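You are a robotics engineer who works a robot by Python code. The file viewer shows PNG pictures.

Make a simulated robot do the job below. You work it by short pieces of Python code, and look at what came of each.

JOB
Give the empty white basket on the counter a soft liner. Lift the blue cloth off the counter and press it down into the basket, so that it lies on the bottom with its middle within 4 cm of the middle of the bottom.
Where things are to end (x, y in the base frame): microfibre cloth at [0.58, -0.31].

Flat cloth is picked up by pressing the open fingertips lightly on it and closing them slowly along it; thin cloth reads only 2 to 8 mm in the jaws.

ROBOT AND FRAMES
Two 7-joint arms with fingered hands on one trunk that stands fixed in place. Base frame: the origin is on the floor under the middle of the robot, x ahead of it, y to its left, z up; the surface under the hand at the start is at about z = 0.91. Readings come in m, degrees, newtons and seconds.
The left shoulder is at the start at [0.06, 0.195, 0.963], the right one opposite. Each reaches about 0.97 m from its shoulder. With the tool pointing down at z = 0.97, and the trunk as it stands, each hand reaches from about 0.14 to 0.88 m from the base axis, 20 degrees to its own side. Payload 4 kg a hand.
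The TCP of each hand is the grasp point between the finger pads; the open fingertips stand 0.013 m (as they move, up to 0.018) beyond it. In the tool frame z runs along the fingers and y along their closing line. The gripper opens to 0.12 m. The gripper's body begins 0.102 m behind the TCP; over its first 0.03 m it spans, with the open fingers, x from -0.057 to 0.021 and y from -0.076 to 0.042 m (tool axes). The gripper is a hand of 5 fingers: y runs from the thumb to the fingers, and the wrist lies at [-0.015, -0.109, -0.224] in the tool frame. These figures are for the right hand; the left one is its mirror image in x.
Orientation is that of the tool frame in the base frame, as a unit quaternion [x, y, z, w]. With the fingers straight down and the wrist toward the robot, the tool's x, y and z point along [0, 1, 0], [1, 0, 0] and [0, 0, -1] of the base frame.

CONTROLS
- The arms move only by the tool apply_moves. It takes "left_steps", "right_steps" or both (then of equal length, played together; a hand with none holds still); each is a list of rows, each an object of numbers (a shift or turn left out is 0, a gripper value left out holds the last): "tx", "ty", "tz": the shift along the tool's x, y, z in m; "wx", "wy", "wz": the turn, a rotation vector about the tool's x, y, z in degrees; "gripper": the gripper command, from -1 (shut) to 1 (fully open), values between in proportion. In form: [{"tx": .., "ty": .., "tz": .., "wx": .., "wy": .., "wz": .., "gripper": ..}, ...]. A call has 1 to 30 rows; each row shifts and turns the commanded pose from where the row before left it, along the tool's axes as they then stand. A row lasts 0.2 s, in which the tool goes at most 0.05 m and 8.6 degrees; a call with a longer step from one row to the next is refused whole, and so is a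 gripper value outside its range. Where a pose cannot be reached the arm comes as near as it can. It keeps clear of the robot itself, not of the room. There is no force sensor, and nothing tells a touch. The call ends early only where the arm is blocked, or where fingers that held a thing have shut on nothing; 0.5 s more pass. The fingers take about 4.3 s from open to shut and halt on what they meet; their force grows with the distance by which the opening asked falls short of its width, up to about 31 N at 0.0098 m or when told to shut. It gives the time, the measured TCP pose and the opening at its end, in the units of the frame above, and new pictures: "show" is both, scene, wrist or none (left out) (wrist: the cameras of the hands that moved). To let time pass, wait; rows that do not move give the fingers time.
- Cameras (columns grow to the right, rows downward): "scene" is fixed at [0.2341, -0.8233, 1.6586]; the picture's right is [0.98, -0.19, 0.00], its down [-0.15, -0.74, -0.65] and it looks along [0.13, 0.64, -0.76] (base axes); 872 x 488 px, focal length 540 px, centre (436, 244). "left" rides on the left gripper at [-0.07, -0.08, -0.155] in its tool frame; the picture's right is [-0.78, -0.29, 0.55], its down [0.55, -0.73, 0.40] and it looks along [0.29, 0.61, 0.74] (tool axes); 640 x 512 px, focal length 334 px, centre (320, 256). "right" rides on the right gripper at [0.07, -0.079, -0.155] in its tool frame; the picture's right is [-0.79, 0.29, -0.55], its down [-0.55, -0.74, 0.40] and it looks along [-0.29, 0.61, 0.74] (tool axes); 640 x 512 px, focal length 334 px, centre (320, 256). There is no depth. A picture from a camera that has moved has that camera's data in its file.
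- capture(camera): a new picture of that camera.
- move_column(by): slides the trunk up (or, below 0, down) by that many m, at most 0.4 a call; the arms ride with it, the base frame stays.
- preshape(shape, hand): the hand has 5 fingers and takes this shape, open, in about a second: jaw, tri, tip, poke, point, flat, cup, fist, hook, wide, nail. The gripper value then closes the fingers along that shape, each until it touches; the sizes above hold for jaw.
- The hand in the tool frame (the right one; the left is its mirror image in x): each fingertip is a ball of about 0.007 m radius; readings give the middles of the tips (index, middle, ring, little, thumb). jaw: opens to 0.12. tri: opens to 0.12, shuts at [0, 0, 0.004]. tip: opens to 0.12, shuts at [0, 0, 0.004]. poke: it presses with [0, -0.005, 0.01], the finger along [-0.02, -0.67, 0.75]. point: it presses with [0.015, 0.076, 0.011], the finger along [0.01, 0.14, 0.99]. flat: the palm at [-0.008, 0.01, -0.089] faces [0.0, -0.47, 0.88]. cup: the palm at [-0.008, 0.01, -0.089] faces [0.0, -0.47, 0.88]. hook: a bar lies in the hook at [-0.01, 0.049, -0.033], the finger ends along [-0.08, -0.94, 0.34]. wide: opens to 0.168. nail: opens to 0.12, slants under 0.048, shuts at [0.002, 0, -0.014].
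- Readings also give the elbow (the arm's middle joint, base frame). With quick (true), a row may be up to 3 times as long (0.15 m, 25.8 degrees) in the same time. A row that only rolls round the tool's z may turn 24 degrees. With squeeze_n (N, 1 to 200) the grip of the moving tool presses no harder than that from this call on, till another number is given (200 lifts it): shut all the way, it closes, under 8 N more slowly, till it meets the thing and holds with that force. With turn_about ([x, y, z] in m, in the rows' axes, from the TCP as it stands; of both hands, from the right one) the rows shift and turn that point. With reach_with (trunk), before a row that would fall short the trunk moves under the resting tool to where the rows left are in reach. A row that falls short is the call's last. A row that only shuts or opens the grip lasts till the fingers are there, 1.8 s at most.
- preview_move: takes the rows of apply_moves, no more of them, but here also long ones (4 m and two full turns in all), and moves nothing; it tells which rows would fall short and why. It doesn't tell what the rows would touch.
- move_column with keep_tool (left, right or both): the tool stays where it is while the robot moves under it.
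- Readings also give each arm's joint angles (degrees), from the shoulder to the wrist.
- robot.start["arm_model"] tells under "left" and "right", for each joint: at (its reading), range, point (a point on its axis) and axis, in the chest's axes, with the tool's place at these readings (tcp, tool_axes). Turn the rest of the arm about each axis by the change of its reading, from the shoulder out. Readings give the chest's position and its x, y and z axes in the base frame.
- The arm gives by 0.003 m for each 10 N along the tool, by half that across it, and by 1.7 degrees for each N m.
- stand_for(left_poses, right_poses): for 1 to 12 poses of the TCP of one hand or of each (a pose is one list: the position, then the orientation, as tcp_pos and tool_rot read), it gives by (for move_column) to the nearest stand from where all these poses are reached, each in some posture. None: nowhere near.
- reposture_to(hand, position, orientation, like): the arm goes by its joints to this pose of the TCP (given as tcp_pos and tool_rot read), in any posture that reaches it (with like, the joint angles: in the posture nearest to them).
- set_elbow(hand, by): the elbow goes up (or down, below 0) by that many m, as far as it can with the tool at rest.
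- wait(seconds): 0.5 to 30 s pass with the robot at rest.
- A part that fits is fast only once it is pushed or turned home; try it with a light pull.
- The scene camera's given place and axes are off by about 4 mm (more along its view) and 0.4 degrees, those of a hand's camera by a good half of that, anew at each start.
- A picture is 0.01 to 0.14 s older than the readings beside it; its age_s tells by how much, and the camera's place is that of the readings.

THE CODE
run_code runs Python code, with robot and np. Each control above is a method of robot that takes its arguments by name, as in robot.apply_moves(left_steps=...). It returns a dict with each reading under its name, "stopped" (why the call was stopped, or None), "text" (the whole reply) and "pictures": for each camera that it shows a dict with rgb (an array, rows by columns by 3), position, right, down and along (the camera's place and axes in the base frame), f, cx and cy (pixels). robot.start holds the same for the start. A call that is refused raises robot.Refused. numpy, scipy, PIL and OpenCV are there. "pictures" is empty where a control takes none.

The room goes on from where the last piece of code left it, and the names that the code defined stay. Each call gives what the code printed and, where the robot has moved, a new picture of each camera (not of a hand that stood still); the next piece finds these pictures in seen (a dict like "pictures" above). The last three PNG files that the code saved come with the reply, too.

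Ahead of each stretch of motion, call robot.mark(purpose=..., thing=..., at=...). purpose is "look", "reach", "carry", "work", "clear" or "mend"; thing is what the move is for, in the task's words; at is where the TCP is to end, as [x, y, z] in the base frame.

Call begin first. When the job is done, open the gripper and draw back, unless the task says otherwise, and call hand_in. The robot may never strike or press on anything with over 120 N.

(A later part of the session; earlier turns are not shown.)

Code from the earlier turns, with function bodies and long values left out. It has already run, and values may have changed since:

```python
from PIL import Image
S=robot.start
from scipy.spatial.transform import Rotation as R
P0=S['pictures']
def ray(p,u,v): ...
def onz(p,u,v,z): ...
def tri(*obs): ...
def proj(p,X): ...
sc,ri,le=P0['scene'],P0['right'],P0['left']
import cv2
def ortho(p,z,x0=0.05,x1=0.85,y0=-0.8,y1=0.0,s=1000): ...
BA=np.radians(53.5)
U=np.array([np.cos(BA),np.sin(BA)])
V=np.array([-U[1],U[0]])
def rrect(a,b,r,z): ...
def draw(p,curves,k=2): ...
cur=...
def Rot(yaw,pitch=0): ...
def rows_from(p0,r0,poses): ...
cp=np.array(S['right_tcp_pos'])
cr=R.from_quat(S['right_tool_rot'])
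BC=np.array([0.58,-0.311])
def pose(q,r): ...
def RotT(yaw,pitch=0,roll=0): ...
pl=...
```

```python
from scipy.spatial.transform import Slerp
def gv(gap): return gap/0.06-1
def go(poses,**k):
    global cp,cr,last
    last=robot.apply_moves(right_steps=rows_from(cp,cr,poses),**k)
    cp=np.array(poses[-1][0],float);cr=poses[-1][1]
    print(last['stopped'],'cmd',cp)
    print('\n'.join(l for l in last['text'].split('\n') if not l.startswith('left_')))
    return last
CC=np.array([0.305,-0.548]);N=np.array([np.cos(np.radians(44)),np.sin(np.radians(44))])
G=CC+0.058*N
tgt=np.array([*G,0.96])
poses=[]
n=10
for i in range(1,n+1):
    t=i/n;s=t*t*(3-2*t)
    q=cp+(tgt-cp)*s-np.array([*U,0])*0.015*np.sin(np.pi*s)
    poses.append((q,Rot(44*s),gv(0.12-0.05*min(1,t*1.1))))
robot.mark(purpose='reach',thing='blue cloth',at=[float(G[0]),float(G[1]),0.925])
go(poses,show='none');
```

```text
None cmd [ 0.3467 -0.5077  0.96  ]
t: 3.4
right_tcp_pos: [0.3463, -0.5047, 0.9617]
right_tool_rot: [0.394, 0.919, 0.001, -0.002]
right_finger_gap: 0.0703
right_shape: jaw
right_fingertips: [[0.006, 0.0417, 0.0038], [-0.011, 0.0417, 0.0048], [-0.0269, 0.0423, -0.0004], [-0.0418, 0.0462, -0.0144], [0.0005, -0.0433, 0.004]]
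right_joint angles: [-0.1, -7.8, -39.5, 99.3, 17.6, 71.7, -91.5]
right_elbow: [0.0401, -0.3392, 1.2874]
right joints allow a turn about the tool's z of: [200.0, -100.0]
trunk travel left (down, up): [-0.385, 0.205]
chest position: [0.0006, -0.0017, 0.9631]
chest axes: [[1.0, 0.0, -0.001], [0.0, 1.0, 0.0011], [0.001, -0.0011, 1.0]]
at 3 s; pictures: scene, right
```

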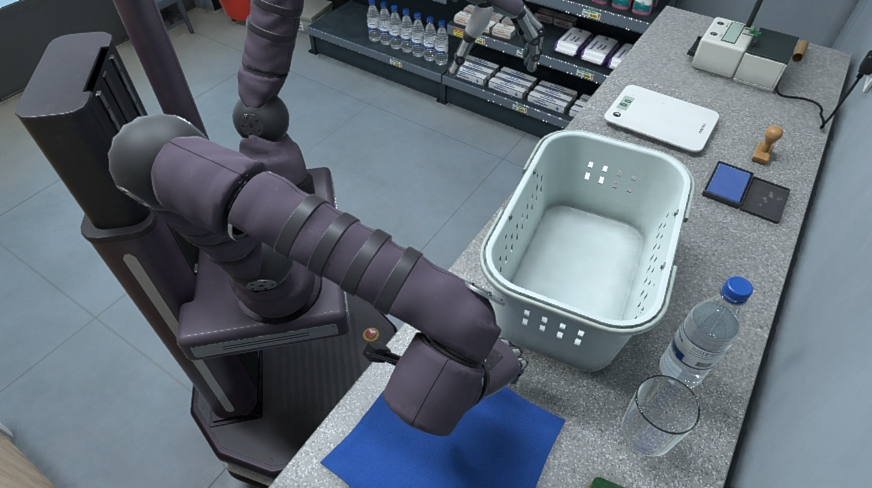

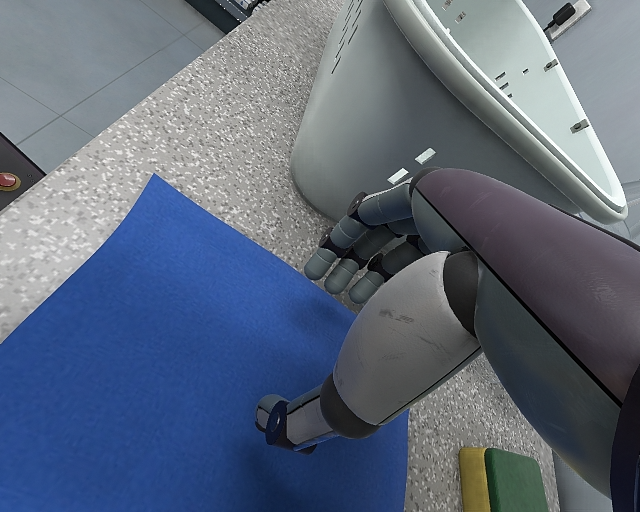

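```python
r1=seen['right'];s1=seen['scene']
print(tri((ri,155,320.5),(r1,154.5,172.5)))
def og(p,z,x0,x1,y0,y1,s=1500):
    xs=np.arange(x0,x1,1/s);ys=np.arange(y1,y0,-1/s)
    X,Y=np.meshgrid(xs,ys);Q=np.stack([X,Y,np.full_like(X,z)],-1)
    uv=proj(p,Q).astype(np.float32)
    g=cv2.cvtColor(np.ascontiguousarray(p['rgb']),cv2.COLOR_RGB2GRAY).astype(np.float32)
    im=cv2.remap(g,uv[...,0]-.5,uv[...,1]-.5,cv2.INTER_CUBIC)
    return cv2.GaussianBlur(im,(0,0),1)-cv2.GaussianBlur(im,(0,0),8)
def match(pa,pb,c,z=0.91,h=0.015,m=0.02,s=1500):
    a=og(pa,z,c[0]-h,c[0]+h,c[1]-h,c[1]+h);b=og(pb,z,c[0]-h-m,c[0]+h+m,c[1]-h-m,c[1]+h+m)
    r=cv2.matchTemplate(b,a,cv2.TM_CCOEFF_NORMED);_,mx,_,l=cv2.minMaxLoc(r)
    d=np.array([l[0]/s-m,-(l[1]/s-m)])
    return mx,d,tri((pa,*proj(pa,[*c,z])),(pb,*proj(pb,[*(np.array(c)+d),z])))
for c in [(0.33,-0.34),(0.37,-0.38),(0.39,-0.42),(0.38,-0.3),(0.25,-0.39),(0.225,-0.425),(0.44,-0.25),(0.3,-0.34)]:
    print(c,match(ri,r1,c))
def tips(res):
    return np.array(res['right_tcp_pos'])+R.from_quat(res['right_tool_rot']).apply(res['right_fingertips'])
T=tips(last);print(T)
im=ortho(r1,0.912,0.1,0.55,-0.75,-0.3,2000)
for t in T: cv2.circle(im,(int((t[0]-0.1)*2000),int((-0.3-t[1])*2000)),14,(255,0,0),2)
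Image.fromarray(im).save('a.png')
```

```text
(array([ 0.3077, -0.3695,  0.9132]), [0.0009, 0.0009])
(0.33, -0.34) (0.953234076499939, array([-0.002, -0.002]), (array([ 0.3301, -0.3397,  0.9074]), [0.0009, 0.0009]))
(0.37, -0.38) (0.9354627728462219, array([-0.0027, -0.002 ]), (array([ 0.3705, -0.3799,  0.9068]), [0.001, 0.001]))
(0.39, -0.42) (0.9308468103408813, array([-0.0027, -0.002 ]), (array([ 0.3912, -0.4203,  0.9061]), [0.0009, 0.0009]))
(0.38, -0.3) (0.9399610757827759, array([-0.0027, -0.002 ]), (array([ 0.3801, -0.2994,  0.9077]), [0.001, 0.001]))
(0.25, -0.39) (0.6655303239822388, array([-0.002, -0.002]), (array([ 0.2492, -0.3903,  0.9074]), [0.0011, 0.0011]))
(0.225, -0.425) (0.20029063522815704, array([-0.002 , -0.0013]), (array([ 0.224 , -0.4255,  0.9085]), [0.0011, 0.0011]))
(0.44, -0.25) (0.9604524374008179, array([-0.0027, -0.0027]), (array([ 0.441 , -0.2489,  0.9073]), [0.0008, 0.0008]))
(0.3, -0.34) (0.8727831840515137, array([-0.002, -0.002]), (array([ 0.2997, -0.3398,  0.9075]), [0.001, 0.001]))
[[ 0.3724 -0.4716  0.9579]
 [ 0.3841 -0.4839  0.9569]
 [ 0.3955 -0.495   0.962 ]
 [ 0.4086 -0.5032  0.9759]
 [ 0.3146 -0.5342  0.9577]]
at 3 s; pictures: a.png
```

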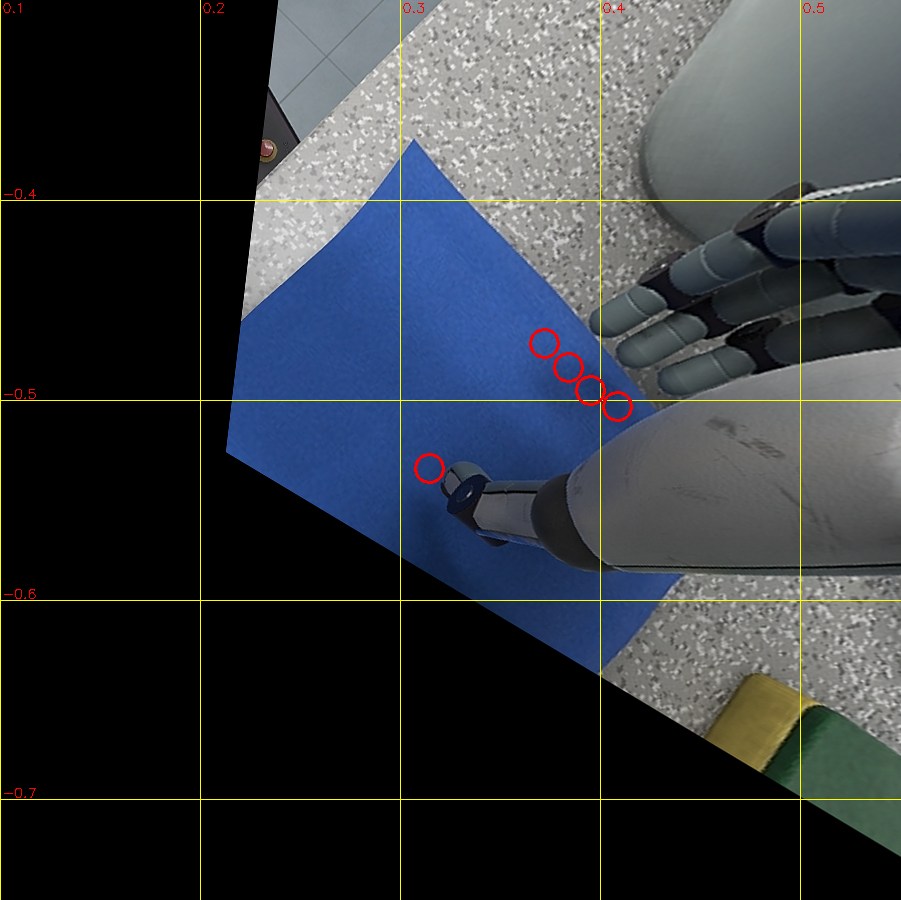

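```python
z0=cp[2]
poses=[(np.array([cp[0],cp[1],z0-d]),cr,None) for d in (0.012,0.024,0.033,0.039,0.0425)]
go(poses);print(tips(last))
```

```text
None cmd [ 0.3467 -0.5077  0.9175]
t: 4.7
right_tcp_pos: [0.3465, -0.505, 0.9231]
right_tool_rot: [0.393, 0.92, 0.0, 0.0]
right_finger_gap: 0.0703
right_shape: jaw
right_fingertips: [[0.006, 0.0417, 0.0038], [-0.0115, 0.042, 0.0043], [-0.0269, 0.0423, -0.0004], [-0.0418, 0.0462, -0.0144], [0.0005, -0.0433, 0.004]]
right_joint angles: [0.8, -4.3, -42.6, 102.1, 21.5, 68.0, -98.0]
right_elbow: [0.0638, -0.3385, 1.2866]
right joints allow a turn about the tool's z of: [190.0, -100.0]
trunk travel left (down, up): [-0.385, 0.205]
chest position: [0.0003, -0.0011, 0.9634]
chest axes: [[1.0, 0.0, -0.0006], [0.0, 1.0, 0.0004], [0.0006, -0.0004, 1.0]]
[[ 0.3725 -0.4718  0.9193]
 [ 0.3848 -0.4843  0.9188]
 [ 0.3957 -0.4952  0.9235]
 [ 0.4088 -0.5033  0.9375]
 [ 0.3149 -0.5346  0.9191]]
at 5 s; pictures: scene, right
```

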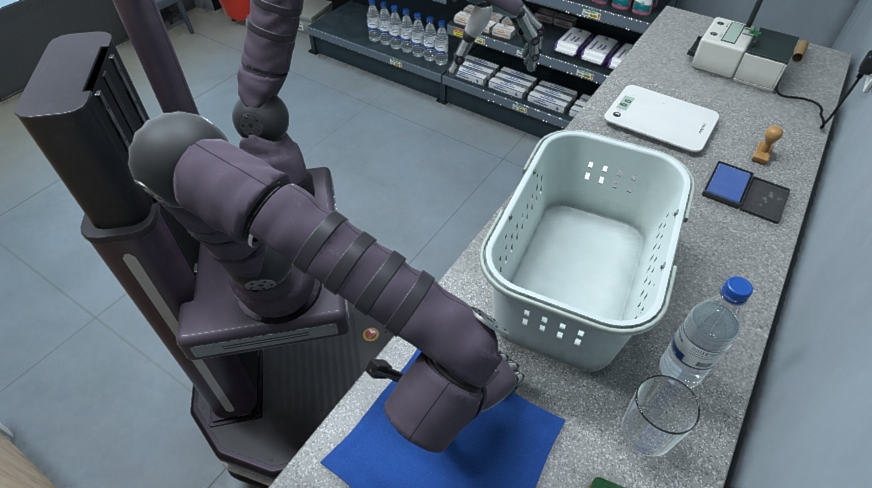

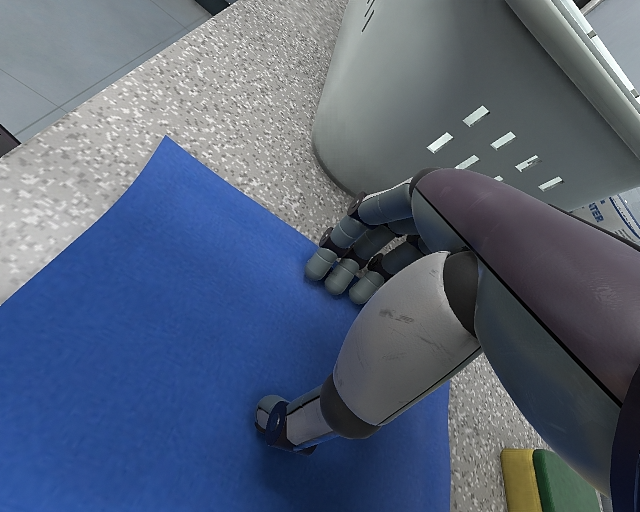

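```python
poses=[(cp+np.array([0,0,0.0007]),cr,gv(g)) for g in np.linspace(0.066,0,16)]
poses+= [poses[-1]]*2
go(poses);print(tips(last))
```

```text
None cmd [ 0.3467 -0.5077  0.9182]
t: 10.6
right_tcp_pos: [0.3462, -0.5046, 0.9223]
right_tool_rot: [0.392, 0.92, 0.003, 0.001]
right_finger_gap: 0.0073
right_shape: jaw
right_fingertips: [[0.0054, 0.0139, 0.0044], [-0.0104, 0.0123, 0.0036], [-0.0278, 0.0066, 0.0006], [-0.0423, 0.0101, -0.0147], [0.0009, -0.005, 0.0013]]
right_joint angles: [0.8, -4.2, -42.7, 102.0, 21.8, 68.2, -98.2]
right_elbow: [0.0598, -0.3425, 1.2872]
right joints allow a turn about the tool's z of: [190.0, -100.0]
trunk travel left (down, up): [-0.385, 0.205]
chest position: [0.0003, -0.0012, 0.9632]
chest axes: [[1.0, 0.0, -0.0007], [0.0, 1.0, 0.0005], [0.0007, -0.0005, 1.0]]
[[ 0.3525 -0.4911  0.918 ]
 [ 0.3623 -0.5036  0.9188]
 [ 0.3702 -0.5201  0.9217]
 [ 0.3827 -0.5282  0.937 ]
 [ 0.342  -0.5074  0.921 ]]
at 11 s; pictures: scene, right
```

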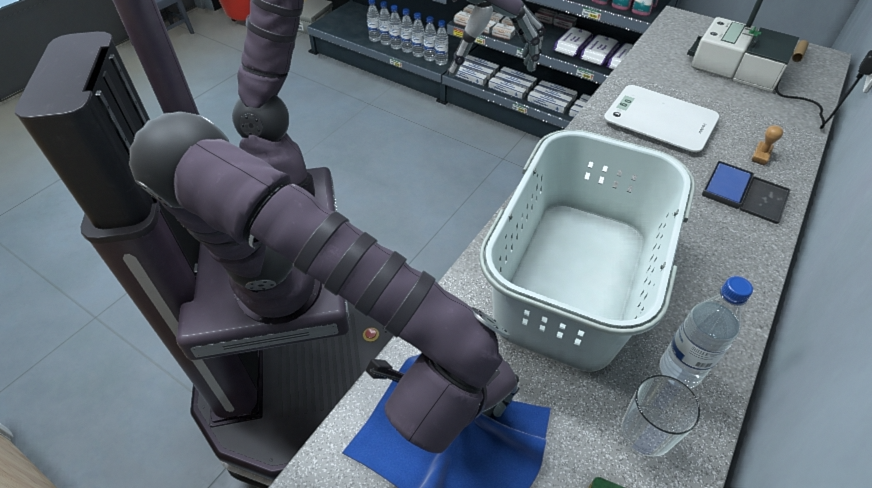

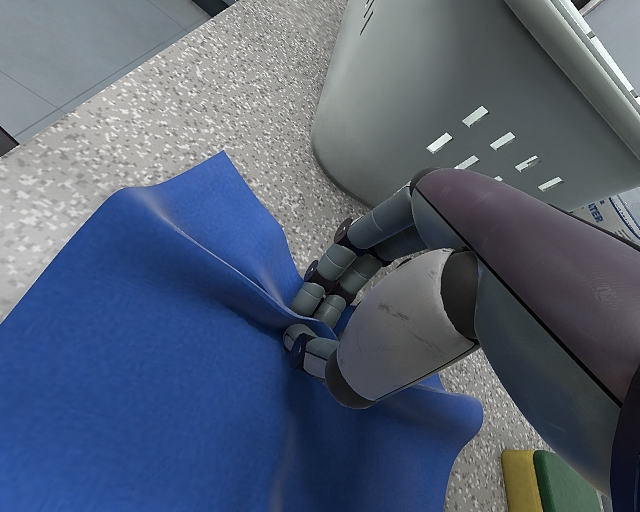

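```python
robot.mark(purpose='carry',thing='blue cloth',at=[float(x) for x in (*(BC+0.06*U),0.93)])
p0=cp.copy();poses=[];n=18
for i in range(1,n+1):
    t=i/n;s=t*t*(3-2*t)
    q=p0+np.array([0,0,(1.30-p0[2])*s])+np.array([*U,0])*0.035*s**4
    poses.append((q,Rot(44+5*s*s,-20*s**1.5),None))
print(robot.preview_move(right_steps=rows_from(cp,cr,poses))['text'].split('\n')[0])
go(poses);
```

```text
every row is in reach
None cmd [ 0.3675 -0.4796  1.3   ]
t: 16.8
right_tcp_pos: [0.3655, -0.4773, 1.3003]
right_tool_rot: [0.346, 0.922, 0.162, 0.062]
right_finger_gap: 0.0021
right_shape: jaw
right_fingertips: [[-0.0012, 0.0134, 0.0056], [-0.0118, 0.0109, 0.0052], [-0.0283, 0.0031, 0.0004], [-0.0425, 0.0056, -0.0146], [0.001, -0.0031, 0.0021]]
right_joint angles: [-81.8, -23.6, -56.8, 40.5, -8.6, 109.6, -42.2]
right_elbow: [0.073, -0.4268, 1.2323]
right joints allow a turn about the tool's z of: [150.0, 0.0]
trunk travel left (down, up): [-0.385, 0.205]
chest position: [0.001, -0.0015, 0.963]
chest axes: [[1.0, 0.0, -0.001], [0.0, 1.0, 0.0013], [0.001, -0.0013, 1.0]]
at 17 s; pictures: scene, right
```

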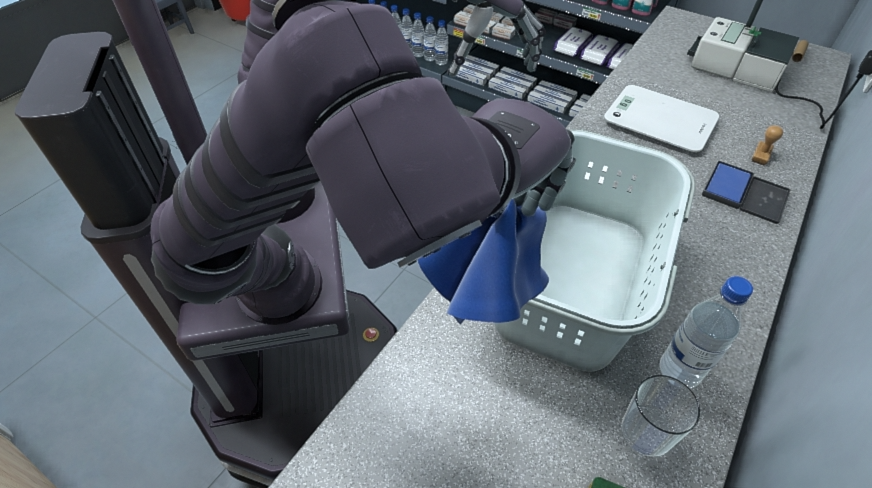

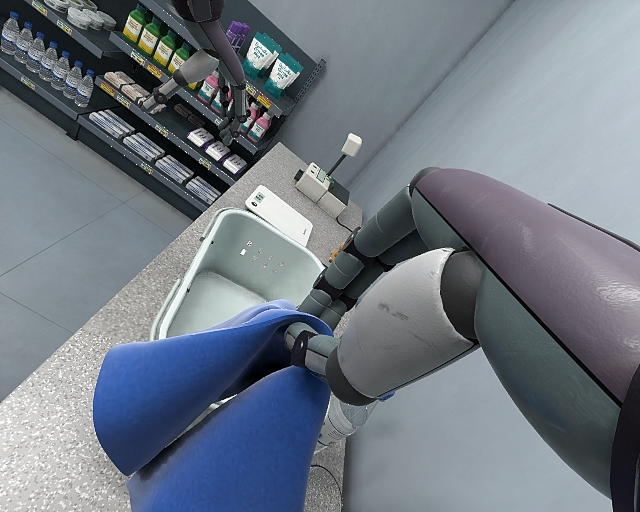

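```python
s2=seen['scene'];r2=seen['right']
l2=robot.capture(camera='left')['pictures']['left']
def crop(p,box,k=4): 
    im=Image.fromarray(p['rgb']).crop(box);return im.resize((im.width*k,im.height*k),Image.LANCZOS)
crop(s2,(380,160,600,350),5).save('a.png')
Image.fromarray(l2['rgb']).save('b.png')
for uv in [(447,313),(461,323),(520,316),(549,281),(419,262)]:
    print(uv,[onz(s2,*uv,z) for z in (1.1,1.15,1.2,1.25)])
for uv in [(108,348),(93,410),(127,476)]:
    print(uv,[onz(r2,*uv,z) for z in (1.1,1.15,1.2,1.25)])
```

```text
(447, 313) [array([ 0.3187, -0.465 ,  1.1   ]), array([ 0.3112, -0.4971,  1.15  ]), array([ 0.3036, -0.5292,  1.2   ]), array([ 0.296 , -0.5612,  1.25  ])]
(461, 323) [array([ 0.3324, -0.4824,  1.1   ]), array([ 0.3236, -0.5129,  1.15  ]), array([ 0.3148, -0.5434,  1.2   ]), array([ 0.306 , -0.5739,  1.25  ])]
(520, 316) [array([ 0.4054, -0.4866,  1.1   ]), array([ 0.39  , -0.5168,  1.15  ]), array([ 0.3747, -0.5469,  1.2   ]), array([ 0.3594, -0.577 ,  1.25  ])]
(549, 281) [array([ 0.4576, -0.4427,  1.1   ]), array([ 0.4376, -0.4767,  1.15  ]), array([ 0.4176, -0.5108,  1.2   ]), array([ 0.3976, -0.5449,  1.25  ])]
(419, 262) [array([ 0.299 , -0.3793,  1.1   ]), array([ 0.2932, -0.4191,  1.15  ]), array([ 0.2874, -0.4588,  1.2   ]), array([ 0.2815, -0.4986,  1.25  ])]
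(108, 348) [array([ 0.3403, -0.3721,  1.1   ]), array([ 0.323 , -0.3964,  1.15  ]), array([ 0.3057, -0.4208,  1.2   ]), array([ 0.2884, -0.4451,  1.25  ])]
(93, 410) [array([ 0.3216, -0.4243,  1.1   ]), array([ 0.3072, -0.4405,  1.15  ]), array([ 0.2929, -0.4566,  1.2   ]), array([ 0.2785, -0.4728,  1.25  ])]
(127, 476) [array([ 0.3364, -0.4805,  1.1   ]), array([ 0.3197, -0.4878,  1.15  ]), array([ 0.303 , -0.4952,  1.2   ]), array([ 0.2864, -0.5026,  1.25  ])]
at 18 s; pictures: a.png, b.png
```

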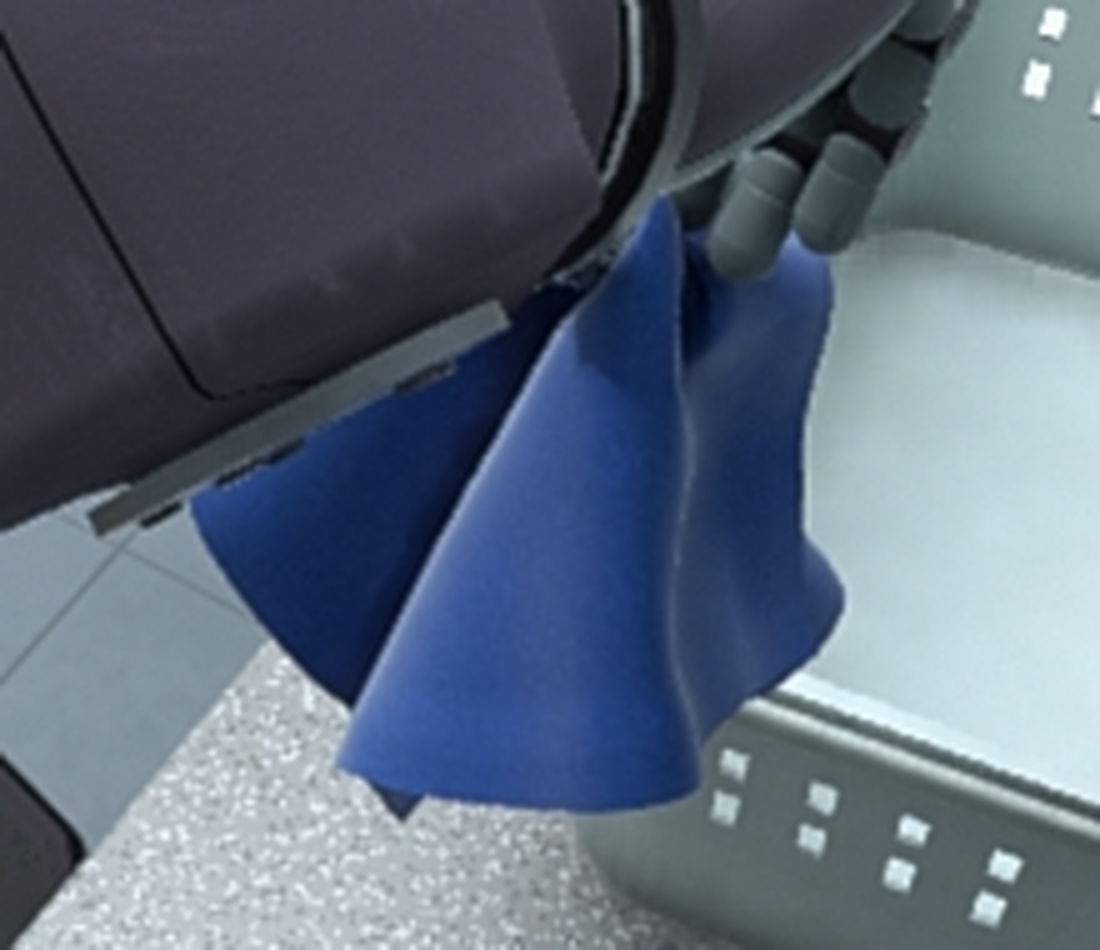

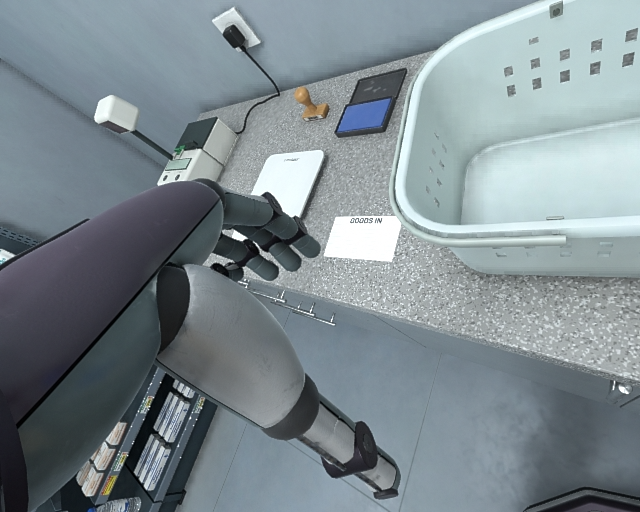

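```python
from scipy.interpolate import PchipInterpolator as PI
def B(u,v,z): return np.array([*(BC+u*U+v*V),z])
def uvz(q): return np.array([(q[:2]-BC)@U,(q[:2]-BC)@V,q[2]])
def path(keys,n,g=None):
    K=np.array(keys,float)
    d=np.r_[0,np.cumsum(np.linalg.norm(np.diff(K[:,:3],axis=0),axis=1))];f=PI(d/d[-1],K)
    out=[]
    for i in range(1,n+1):
        t=i/n;k=f(t*t*(3-2*t));out.append((B(*k[:3]),Rot(k[3],k[4]),g))
    return out
print(uvz(cp))
poses=path([[*uvz(cp),49,-20],[-0.16,0.025,1.305,51,-20],[-0.085,0.003,1.28,53,-20],[-0.072,0,1.21,53.5,-17],[-0.075,0,1.11,53.5,-12]],20)
p2=path([[-0.075,0,1.11,53.5,-12],[-0.01,0,1.02,53.5,-6],[0.055,0,0.93,53.5,0]],10)
pv=robot.preview_move(right_steps=rows_from(cp,cr,poses+p2))['text'].split('\n')[0];print(pv)
if pv.startswith('every'): go(poses)
```

```text
[-0.2619  0.0705  1.3   ]
every row is in reach
None cmd [ 0.5354 -0.3713  1.11  ]
t: 22.6
right_tcp_pos: [0.5339, -0.3699, 1.112]
right_tool_rot: [0.31, 0.945, 0.1, 0.031]
right_finger_gap: 0.0021
right_shape: jaw
right_fingertips: [[-0.0009, 0.0129, 0.007], [-0.0122, 0.0099, 0.0053], [-0.0283, 0.0031, 0.0004], [-0.0425, 0.0056, -0.0146], [0.0017, -0.0038, 0.002]]
right_joint angles: [-95.3, -31.5, -73.0, 79.7, -18.3, 75.8, -43.9]
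right_elbow: [0.1133, -0.4585, 1.1894]
right joints allow a turn about the tool's z of: [190.0, -50.0]
trunk travel left (down, up): [-0.385, 0.205]
chest position: [0.0013, -0.0014, 0.9629]
chest axes: [[1.0, 0.0, -0.0014], [0.0, 1.0, 0.0012], [0.0014, -0.0012, 1.0]]
at 23 s; pictures: scene, right
```

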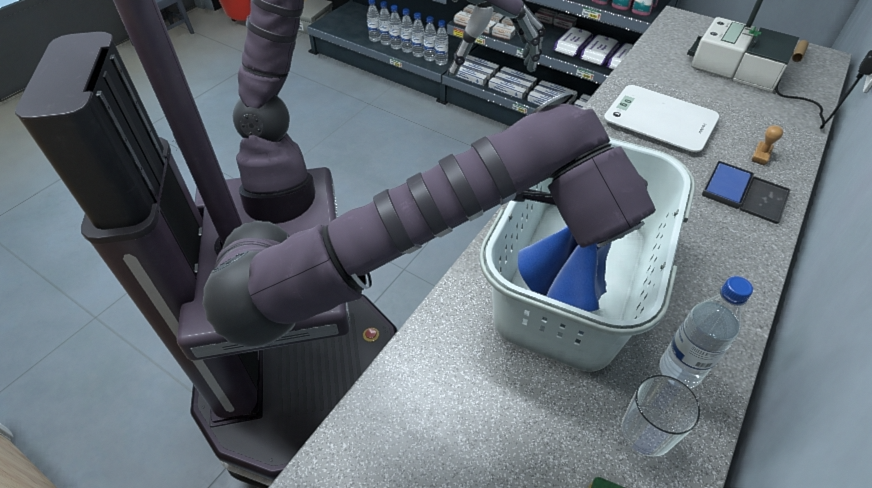

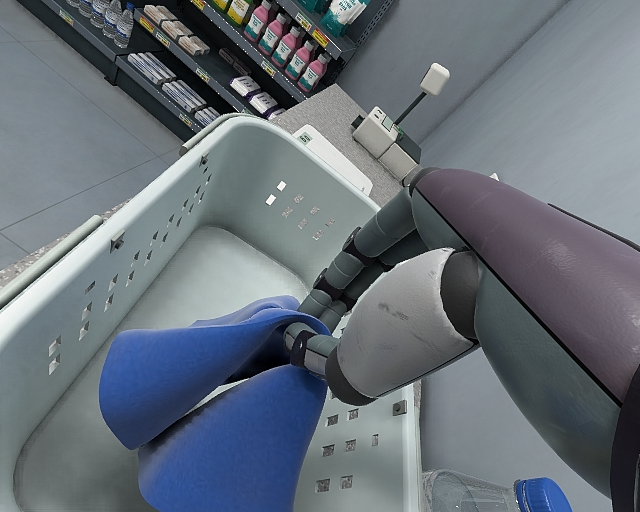

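```python
r3=seen['right'];s3=seen['scene']
poses=path([[*uvz(cp),53.5,-12],[-0.06,0,1.07,53.5,-10],[-0.02,0,1.03,53.5,-7],[0.02,0,1.0,53.5,-4]],10)
go(poses)
l4=robot.capture(camera='left')['pictures']['left'];Image.fromarray(l4['rgb']).save('b.png')
```

```text
None cmd [ 0.5919 -0.2949  1.    ]
t: 25.4
right_tcp_pos: [0.5923, -0.2941, 1.0006]
right_tool_rot: [0.311, 0.95, 0.032, 0.011]
right_finger_gap: 0.0016
right_shape: jaw
right_fingertips: [[-0.001, 0.0127, 0.0055], [-0.0122, 0.0099, 0.0053], [-0.0283, 0.0031, 0.0004], [-0.0425, 0.0056, -0.0146], [0.0017, -0.0038, 0.002]]
right_joint angles: [-112.5, -32.7, -91.2, 91.5, -28.2, 61.4, -37.0]
right_elbow: [0.1684, -0.451, 1.1831]
right joints allow a turn about the tool's z of: [120.0, -40.0]
trunk travel left (down, up): [-0.385, 0.205]
chest position: [0.0025, -0.0012, 0.9638]
chest axes: [[1.0, 0.0, -0.0016], [0.0, 1.0, 0.001], [0.0016, -0.001, 1.0]]
at 25 s; pictures: scene, right, b.png
```

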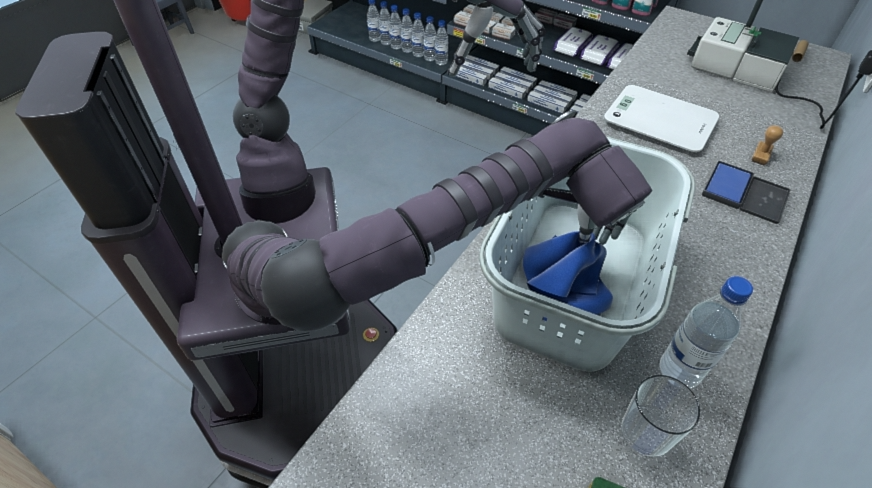

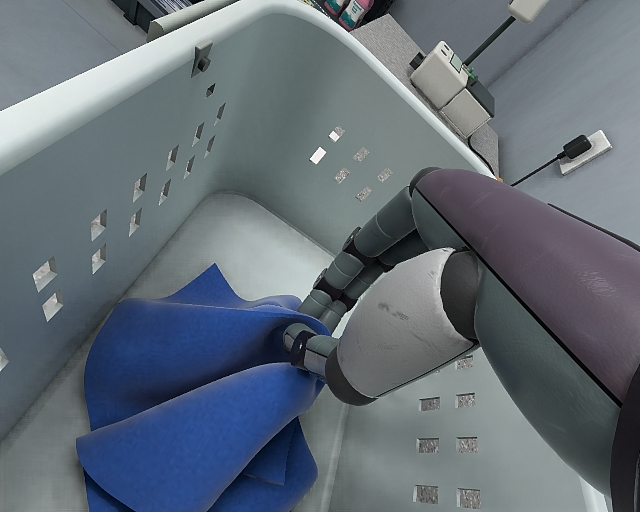

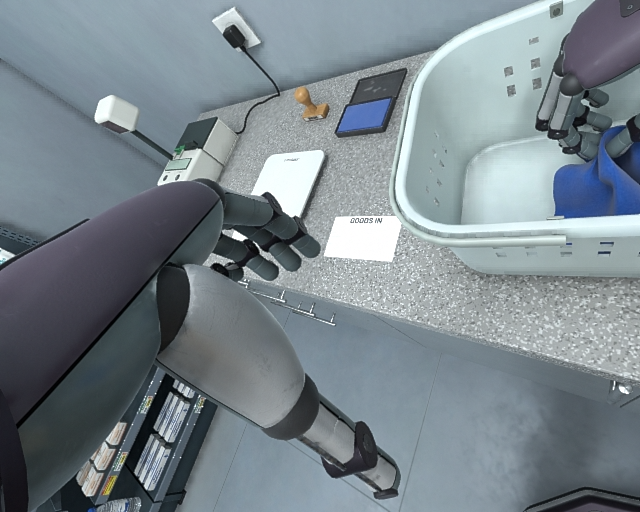

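```python
r4=seen['right'];s4=seen['scene']
def orthoB(p,z,s=2000,a=0.2,b=0.14):
    us=np.arange(a,-a,-1/s);vs=np.arange(b,-b,-1/s)
    Vv,Uu=np.meshgrid(vs,us);Q=np.stack([BC[0]+Uu*U[0]+Vv*V[0],BC[1]+Uu*U[1]+Vv*V[1],np.full_like(Uu,z)],-1)
    uv=proj(p,Q).astype(np.float32);uv[((Q-p['position'])@p['along'])<0.01]=-10
    return cv2.remap(np.ascontiguousarray(p['rgb']),uv[...,0]-.5,uv[...,1]-.5,cv2.INTER_CUBIC)
def gridB(im,s=2000,a=0.2,b=0.14):
    im=im.copy()
    for u in np.arange(-0.15,0.16,0.05):
        r=int((a-u)*s);cv2.line(im,(0,r),(im.shape[1],r),(255,255,0),1);cv2.putText(im,f'u{u:.2f}',(2,r-2),0,.45,(255,0,0),1)
    for v in np.arange(-0.1,0.11,0.05):
        c=int((b-v)*s);cv2.line(im,(c,0),(c,im.shape[0]),(255,255,0),1);cv2.putText(im,f'v{v:.2f}',(c+2,12),0,.45,(255,0,0),1)
    return im
Image.fromarray(np.hstack([gridB(orthoB(p,0.92)) for p in (s4,r4,l4)])).save('a.png')
crop(s4,(480,190,680,350),6).save('b.png')
AM=S['arm_model']['right']
def fk(q,chest):
    pts=np.array(AM['point']+[AM['tcp']],float);ax=np.array(AM['axis'],float);ta=np.array(AM['tool_axes'],float)
    for i in range(7):
        r=R.from_rotvec(ax[i]/np.linalg.norm(ax[i])*np.radians(q[i]-AM['at'][i]))
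        pts[i+1:]=pts[i]+r.apply(pts[i+1:]-pts[i]);ax[i:]=r.apply(ax[i:]);ta=r.apply(ta)
    return pts+np.array(chest),ax,ta
pts,ax,ta=fk(last['right_joint angles'],last['chest position'])
print(np.array([uvz(p) for p in pts]));print(ax)
for ue in (0.07,0.1):
    print(robot.preview_move(right_steps=rows_from(cp,cr,path([[*uvz(cp),53.5,-4],[ue,0,0.925,53.5,0]],6)))['text'].split('\n')[0])
```

```text
[[-0.1693  0.5191  0.8081]
 [-0.2151  0.4854  0.9643]
 [-0.2664  0.4203  1.0298]
 [-0.3549  0.248   1.187 ]
 [-0.2767  0.1648  1.2217]
 [-0.1026 -0.0134  1.2202]
 [-0.0568 -0.0135  1.1673]
 [ 0.0207  0.0011  1.0043]]
[[ 0.0006  0.3423 -0.9396]
 [-0.9239 -0.3595 -0.1316]
 [ 0.2063 -0.7571  0.6199]
 [-0.3031  0.5529  0.7762]
 [ 0.9246  0.3677  0.0992]
 [-0.3761  0.8406  0.3898]
 [ 0.39    0.5252 -0.7564]]
every row is in reach
every row is in reach
at 25 s; pictures: scene, a.png, b.png
```

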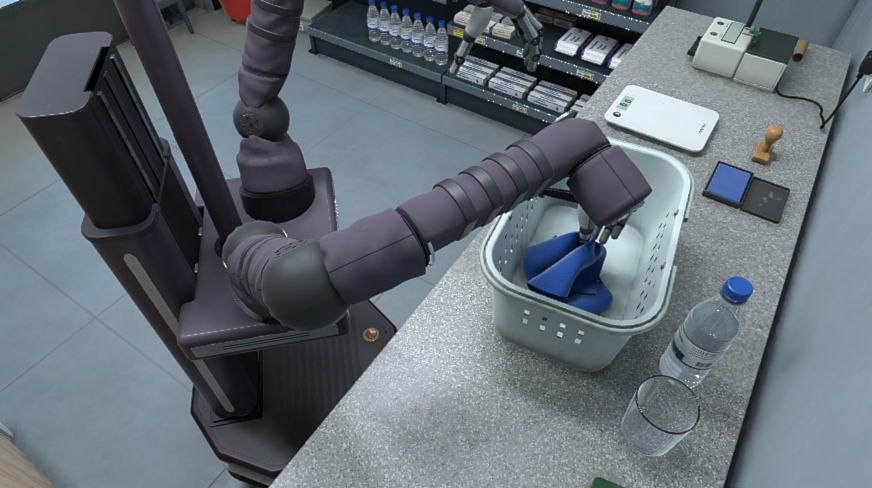

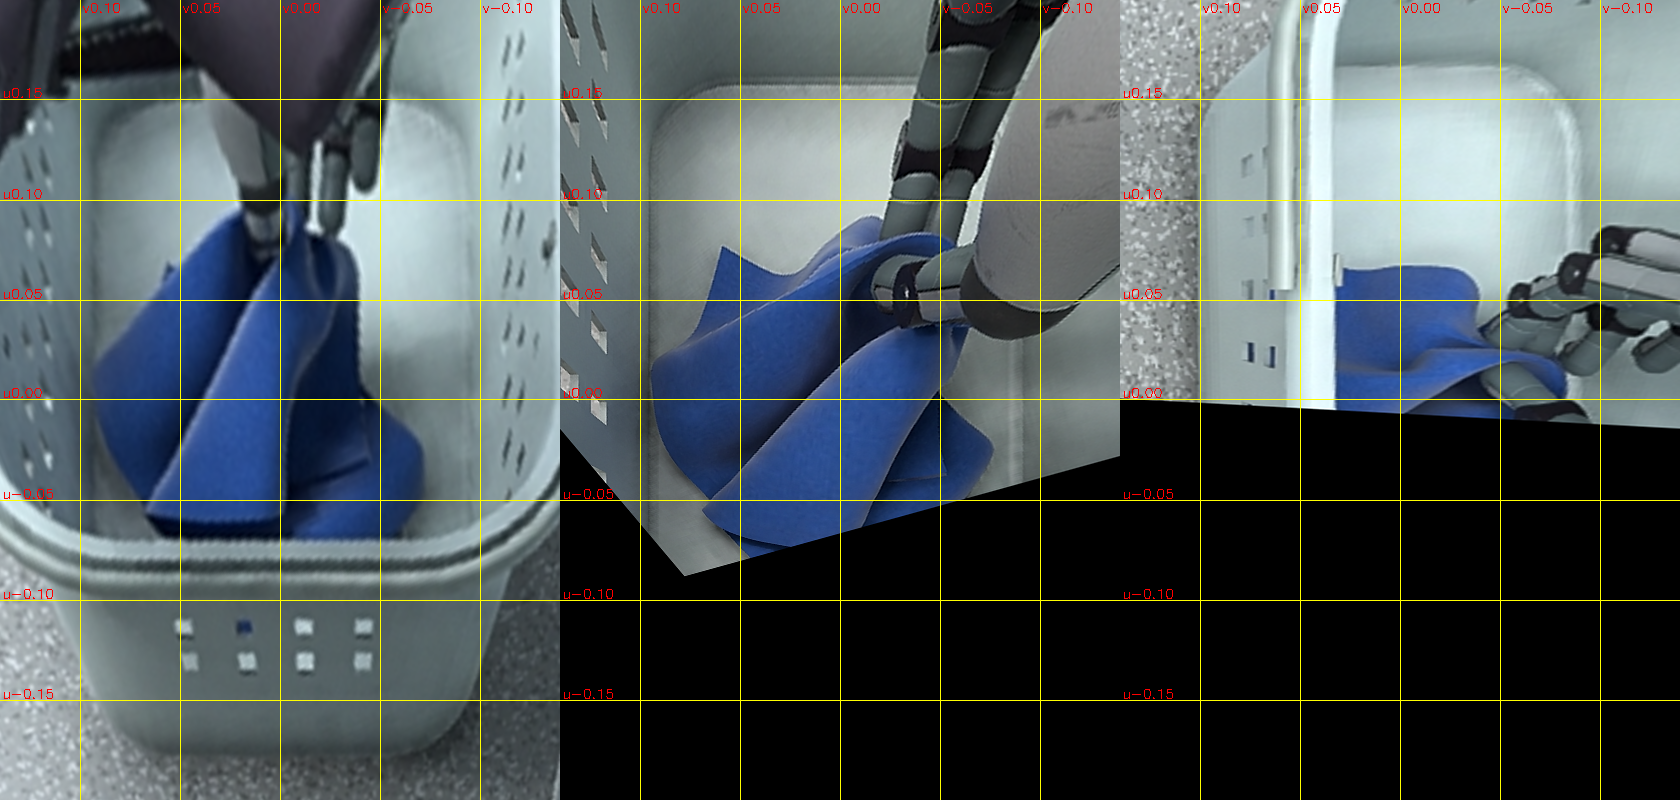

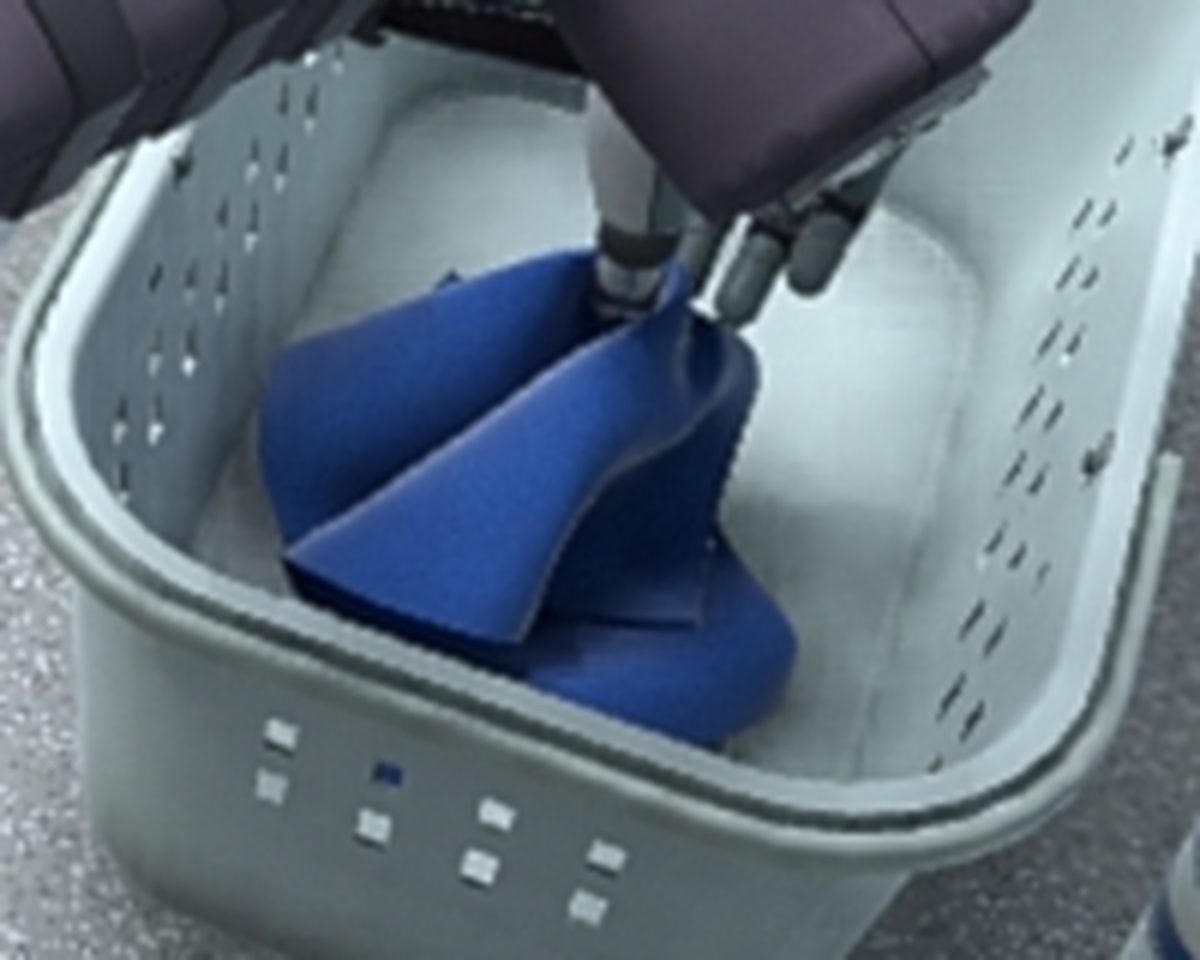

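```python
print([ (d,proj(s4,pts[5]-ax[5]*d)) for d in (0,0.03,0.05,0.07)])
poses=path([[*uvz(cp),53.5,-4],[0.055,-0.005,0.975,53.5,-1.5],[0.072,-0.008,0.94,53.5,0]],9)
go(poses)
l5=robot.capture(camera='left')['pictures']['left'];Image.fromarray(l5['rgb']).save('b.png')
```

```text
[(0, array([611.8497, 183.2563])), (0.03, array([627.0734, 203.782 ])), (0.05, array([637.3786, 217.6764])), (0.07, array([647.8115, 231.7428]))]
None cmd [ 0.6293 -0.2579  0.94  ]
t: 27.6
right_tcp_pos: [0.628, -0.2555, 0.9418]
right_tool_rot: [0.312, 0.95, 0.001, 0.002]
right_finger_gap: 0.0015
right_shape: jaw
right_fingertips: [[-0.001, 0.0127, 0.0055], [-0.0122, 0.0099, 0.0053], [-0.0283, 0.0031, 0.0004], [-0.0425, 0.0056, -0.0146], [0.0023, -0.0038, 0.0025]]
right_joint angles: [-125.1, -37.5, -102.2, 92.7, -37.3, 56.5, -30.6]
right_elbow: [0.2152, -0.4397, 1.1665]
right joints allow a turn about the tool's z of: [90.0, -20.0]
trunk travel left (down, up): [-0.385, 0.205]
chest position: [0.0026, -0.0011, 0.9638]
chest axes: [[1.0, 0.0, -0.0018], [0.0, 1.0, 0.0009], [0.0018, -0.0009, 1.0]]
at 28 s; pictures: scene, right, b.png
```

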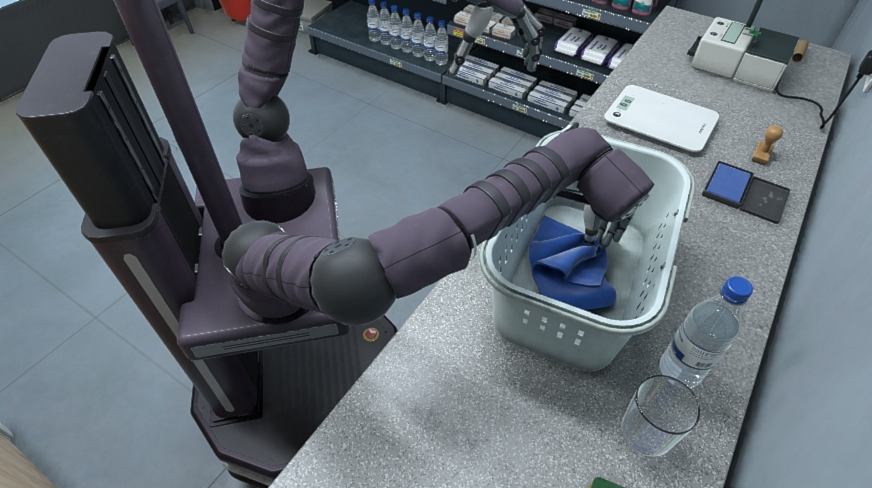

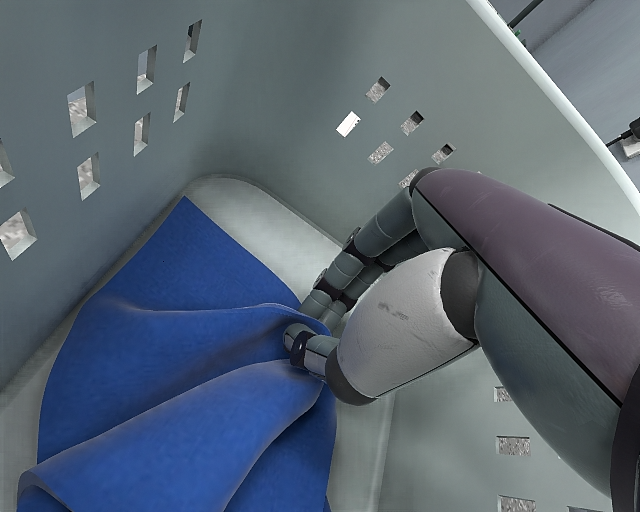

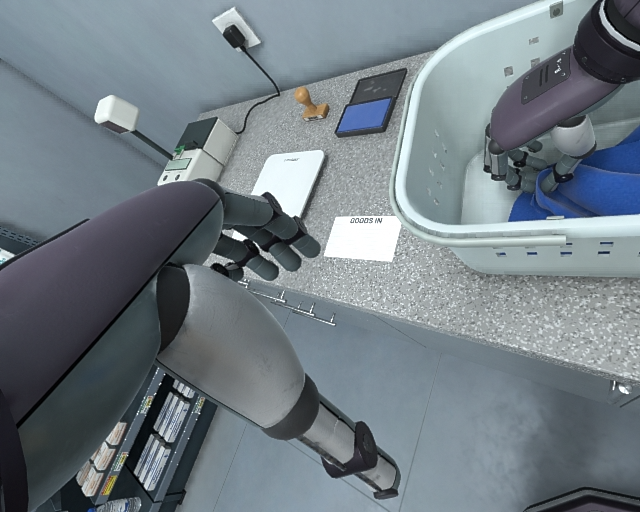

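```python
r5=seen['right'];s5=seen['scene']
Image.fromarray(np.hstack([gridB(orthoB(p,0.92)) for p in (s5,r5,l5)])).save('a.png')
crop(s5,(500,195,660,325),8).save('b.png')
pts,ax,ta=fk(last['right_joint angles'],last['chest position'])
print(np.array([uvz(p) for p in pts]))
```

```text
[[-0.1692  0.5191  0.8081]
 [-0.215   0.4853  0.9643]
 [-0.2558  0.4092  1.0251]
 [-0.3176  0.2142  1.1678]
 [-0.2281  0.1384  1.1893]
 [-0.0362 -0.0192  1.1692]
 [ 0.0062 -0.0195  1.1135]
 [ 0.0733 -0.0055  0.9459]]
at 28 s; pictures: a.png, b.png
```

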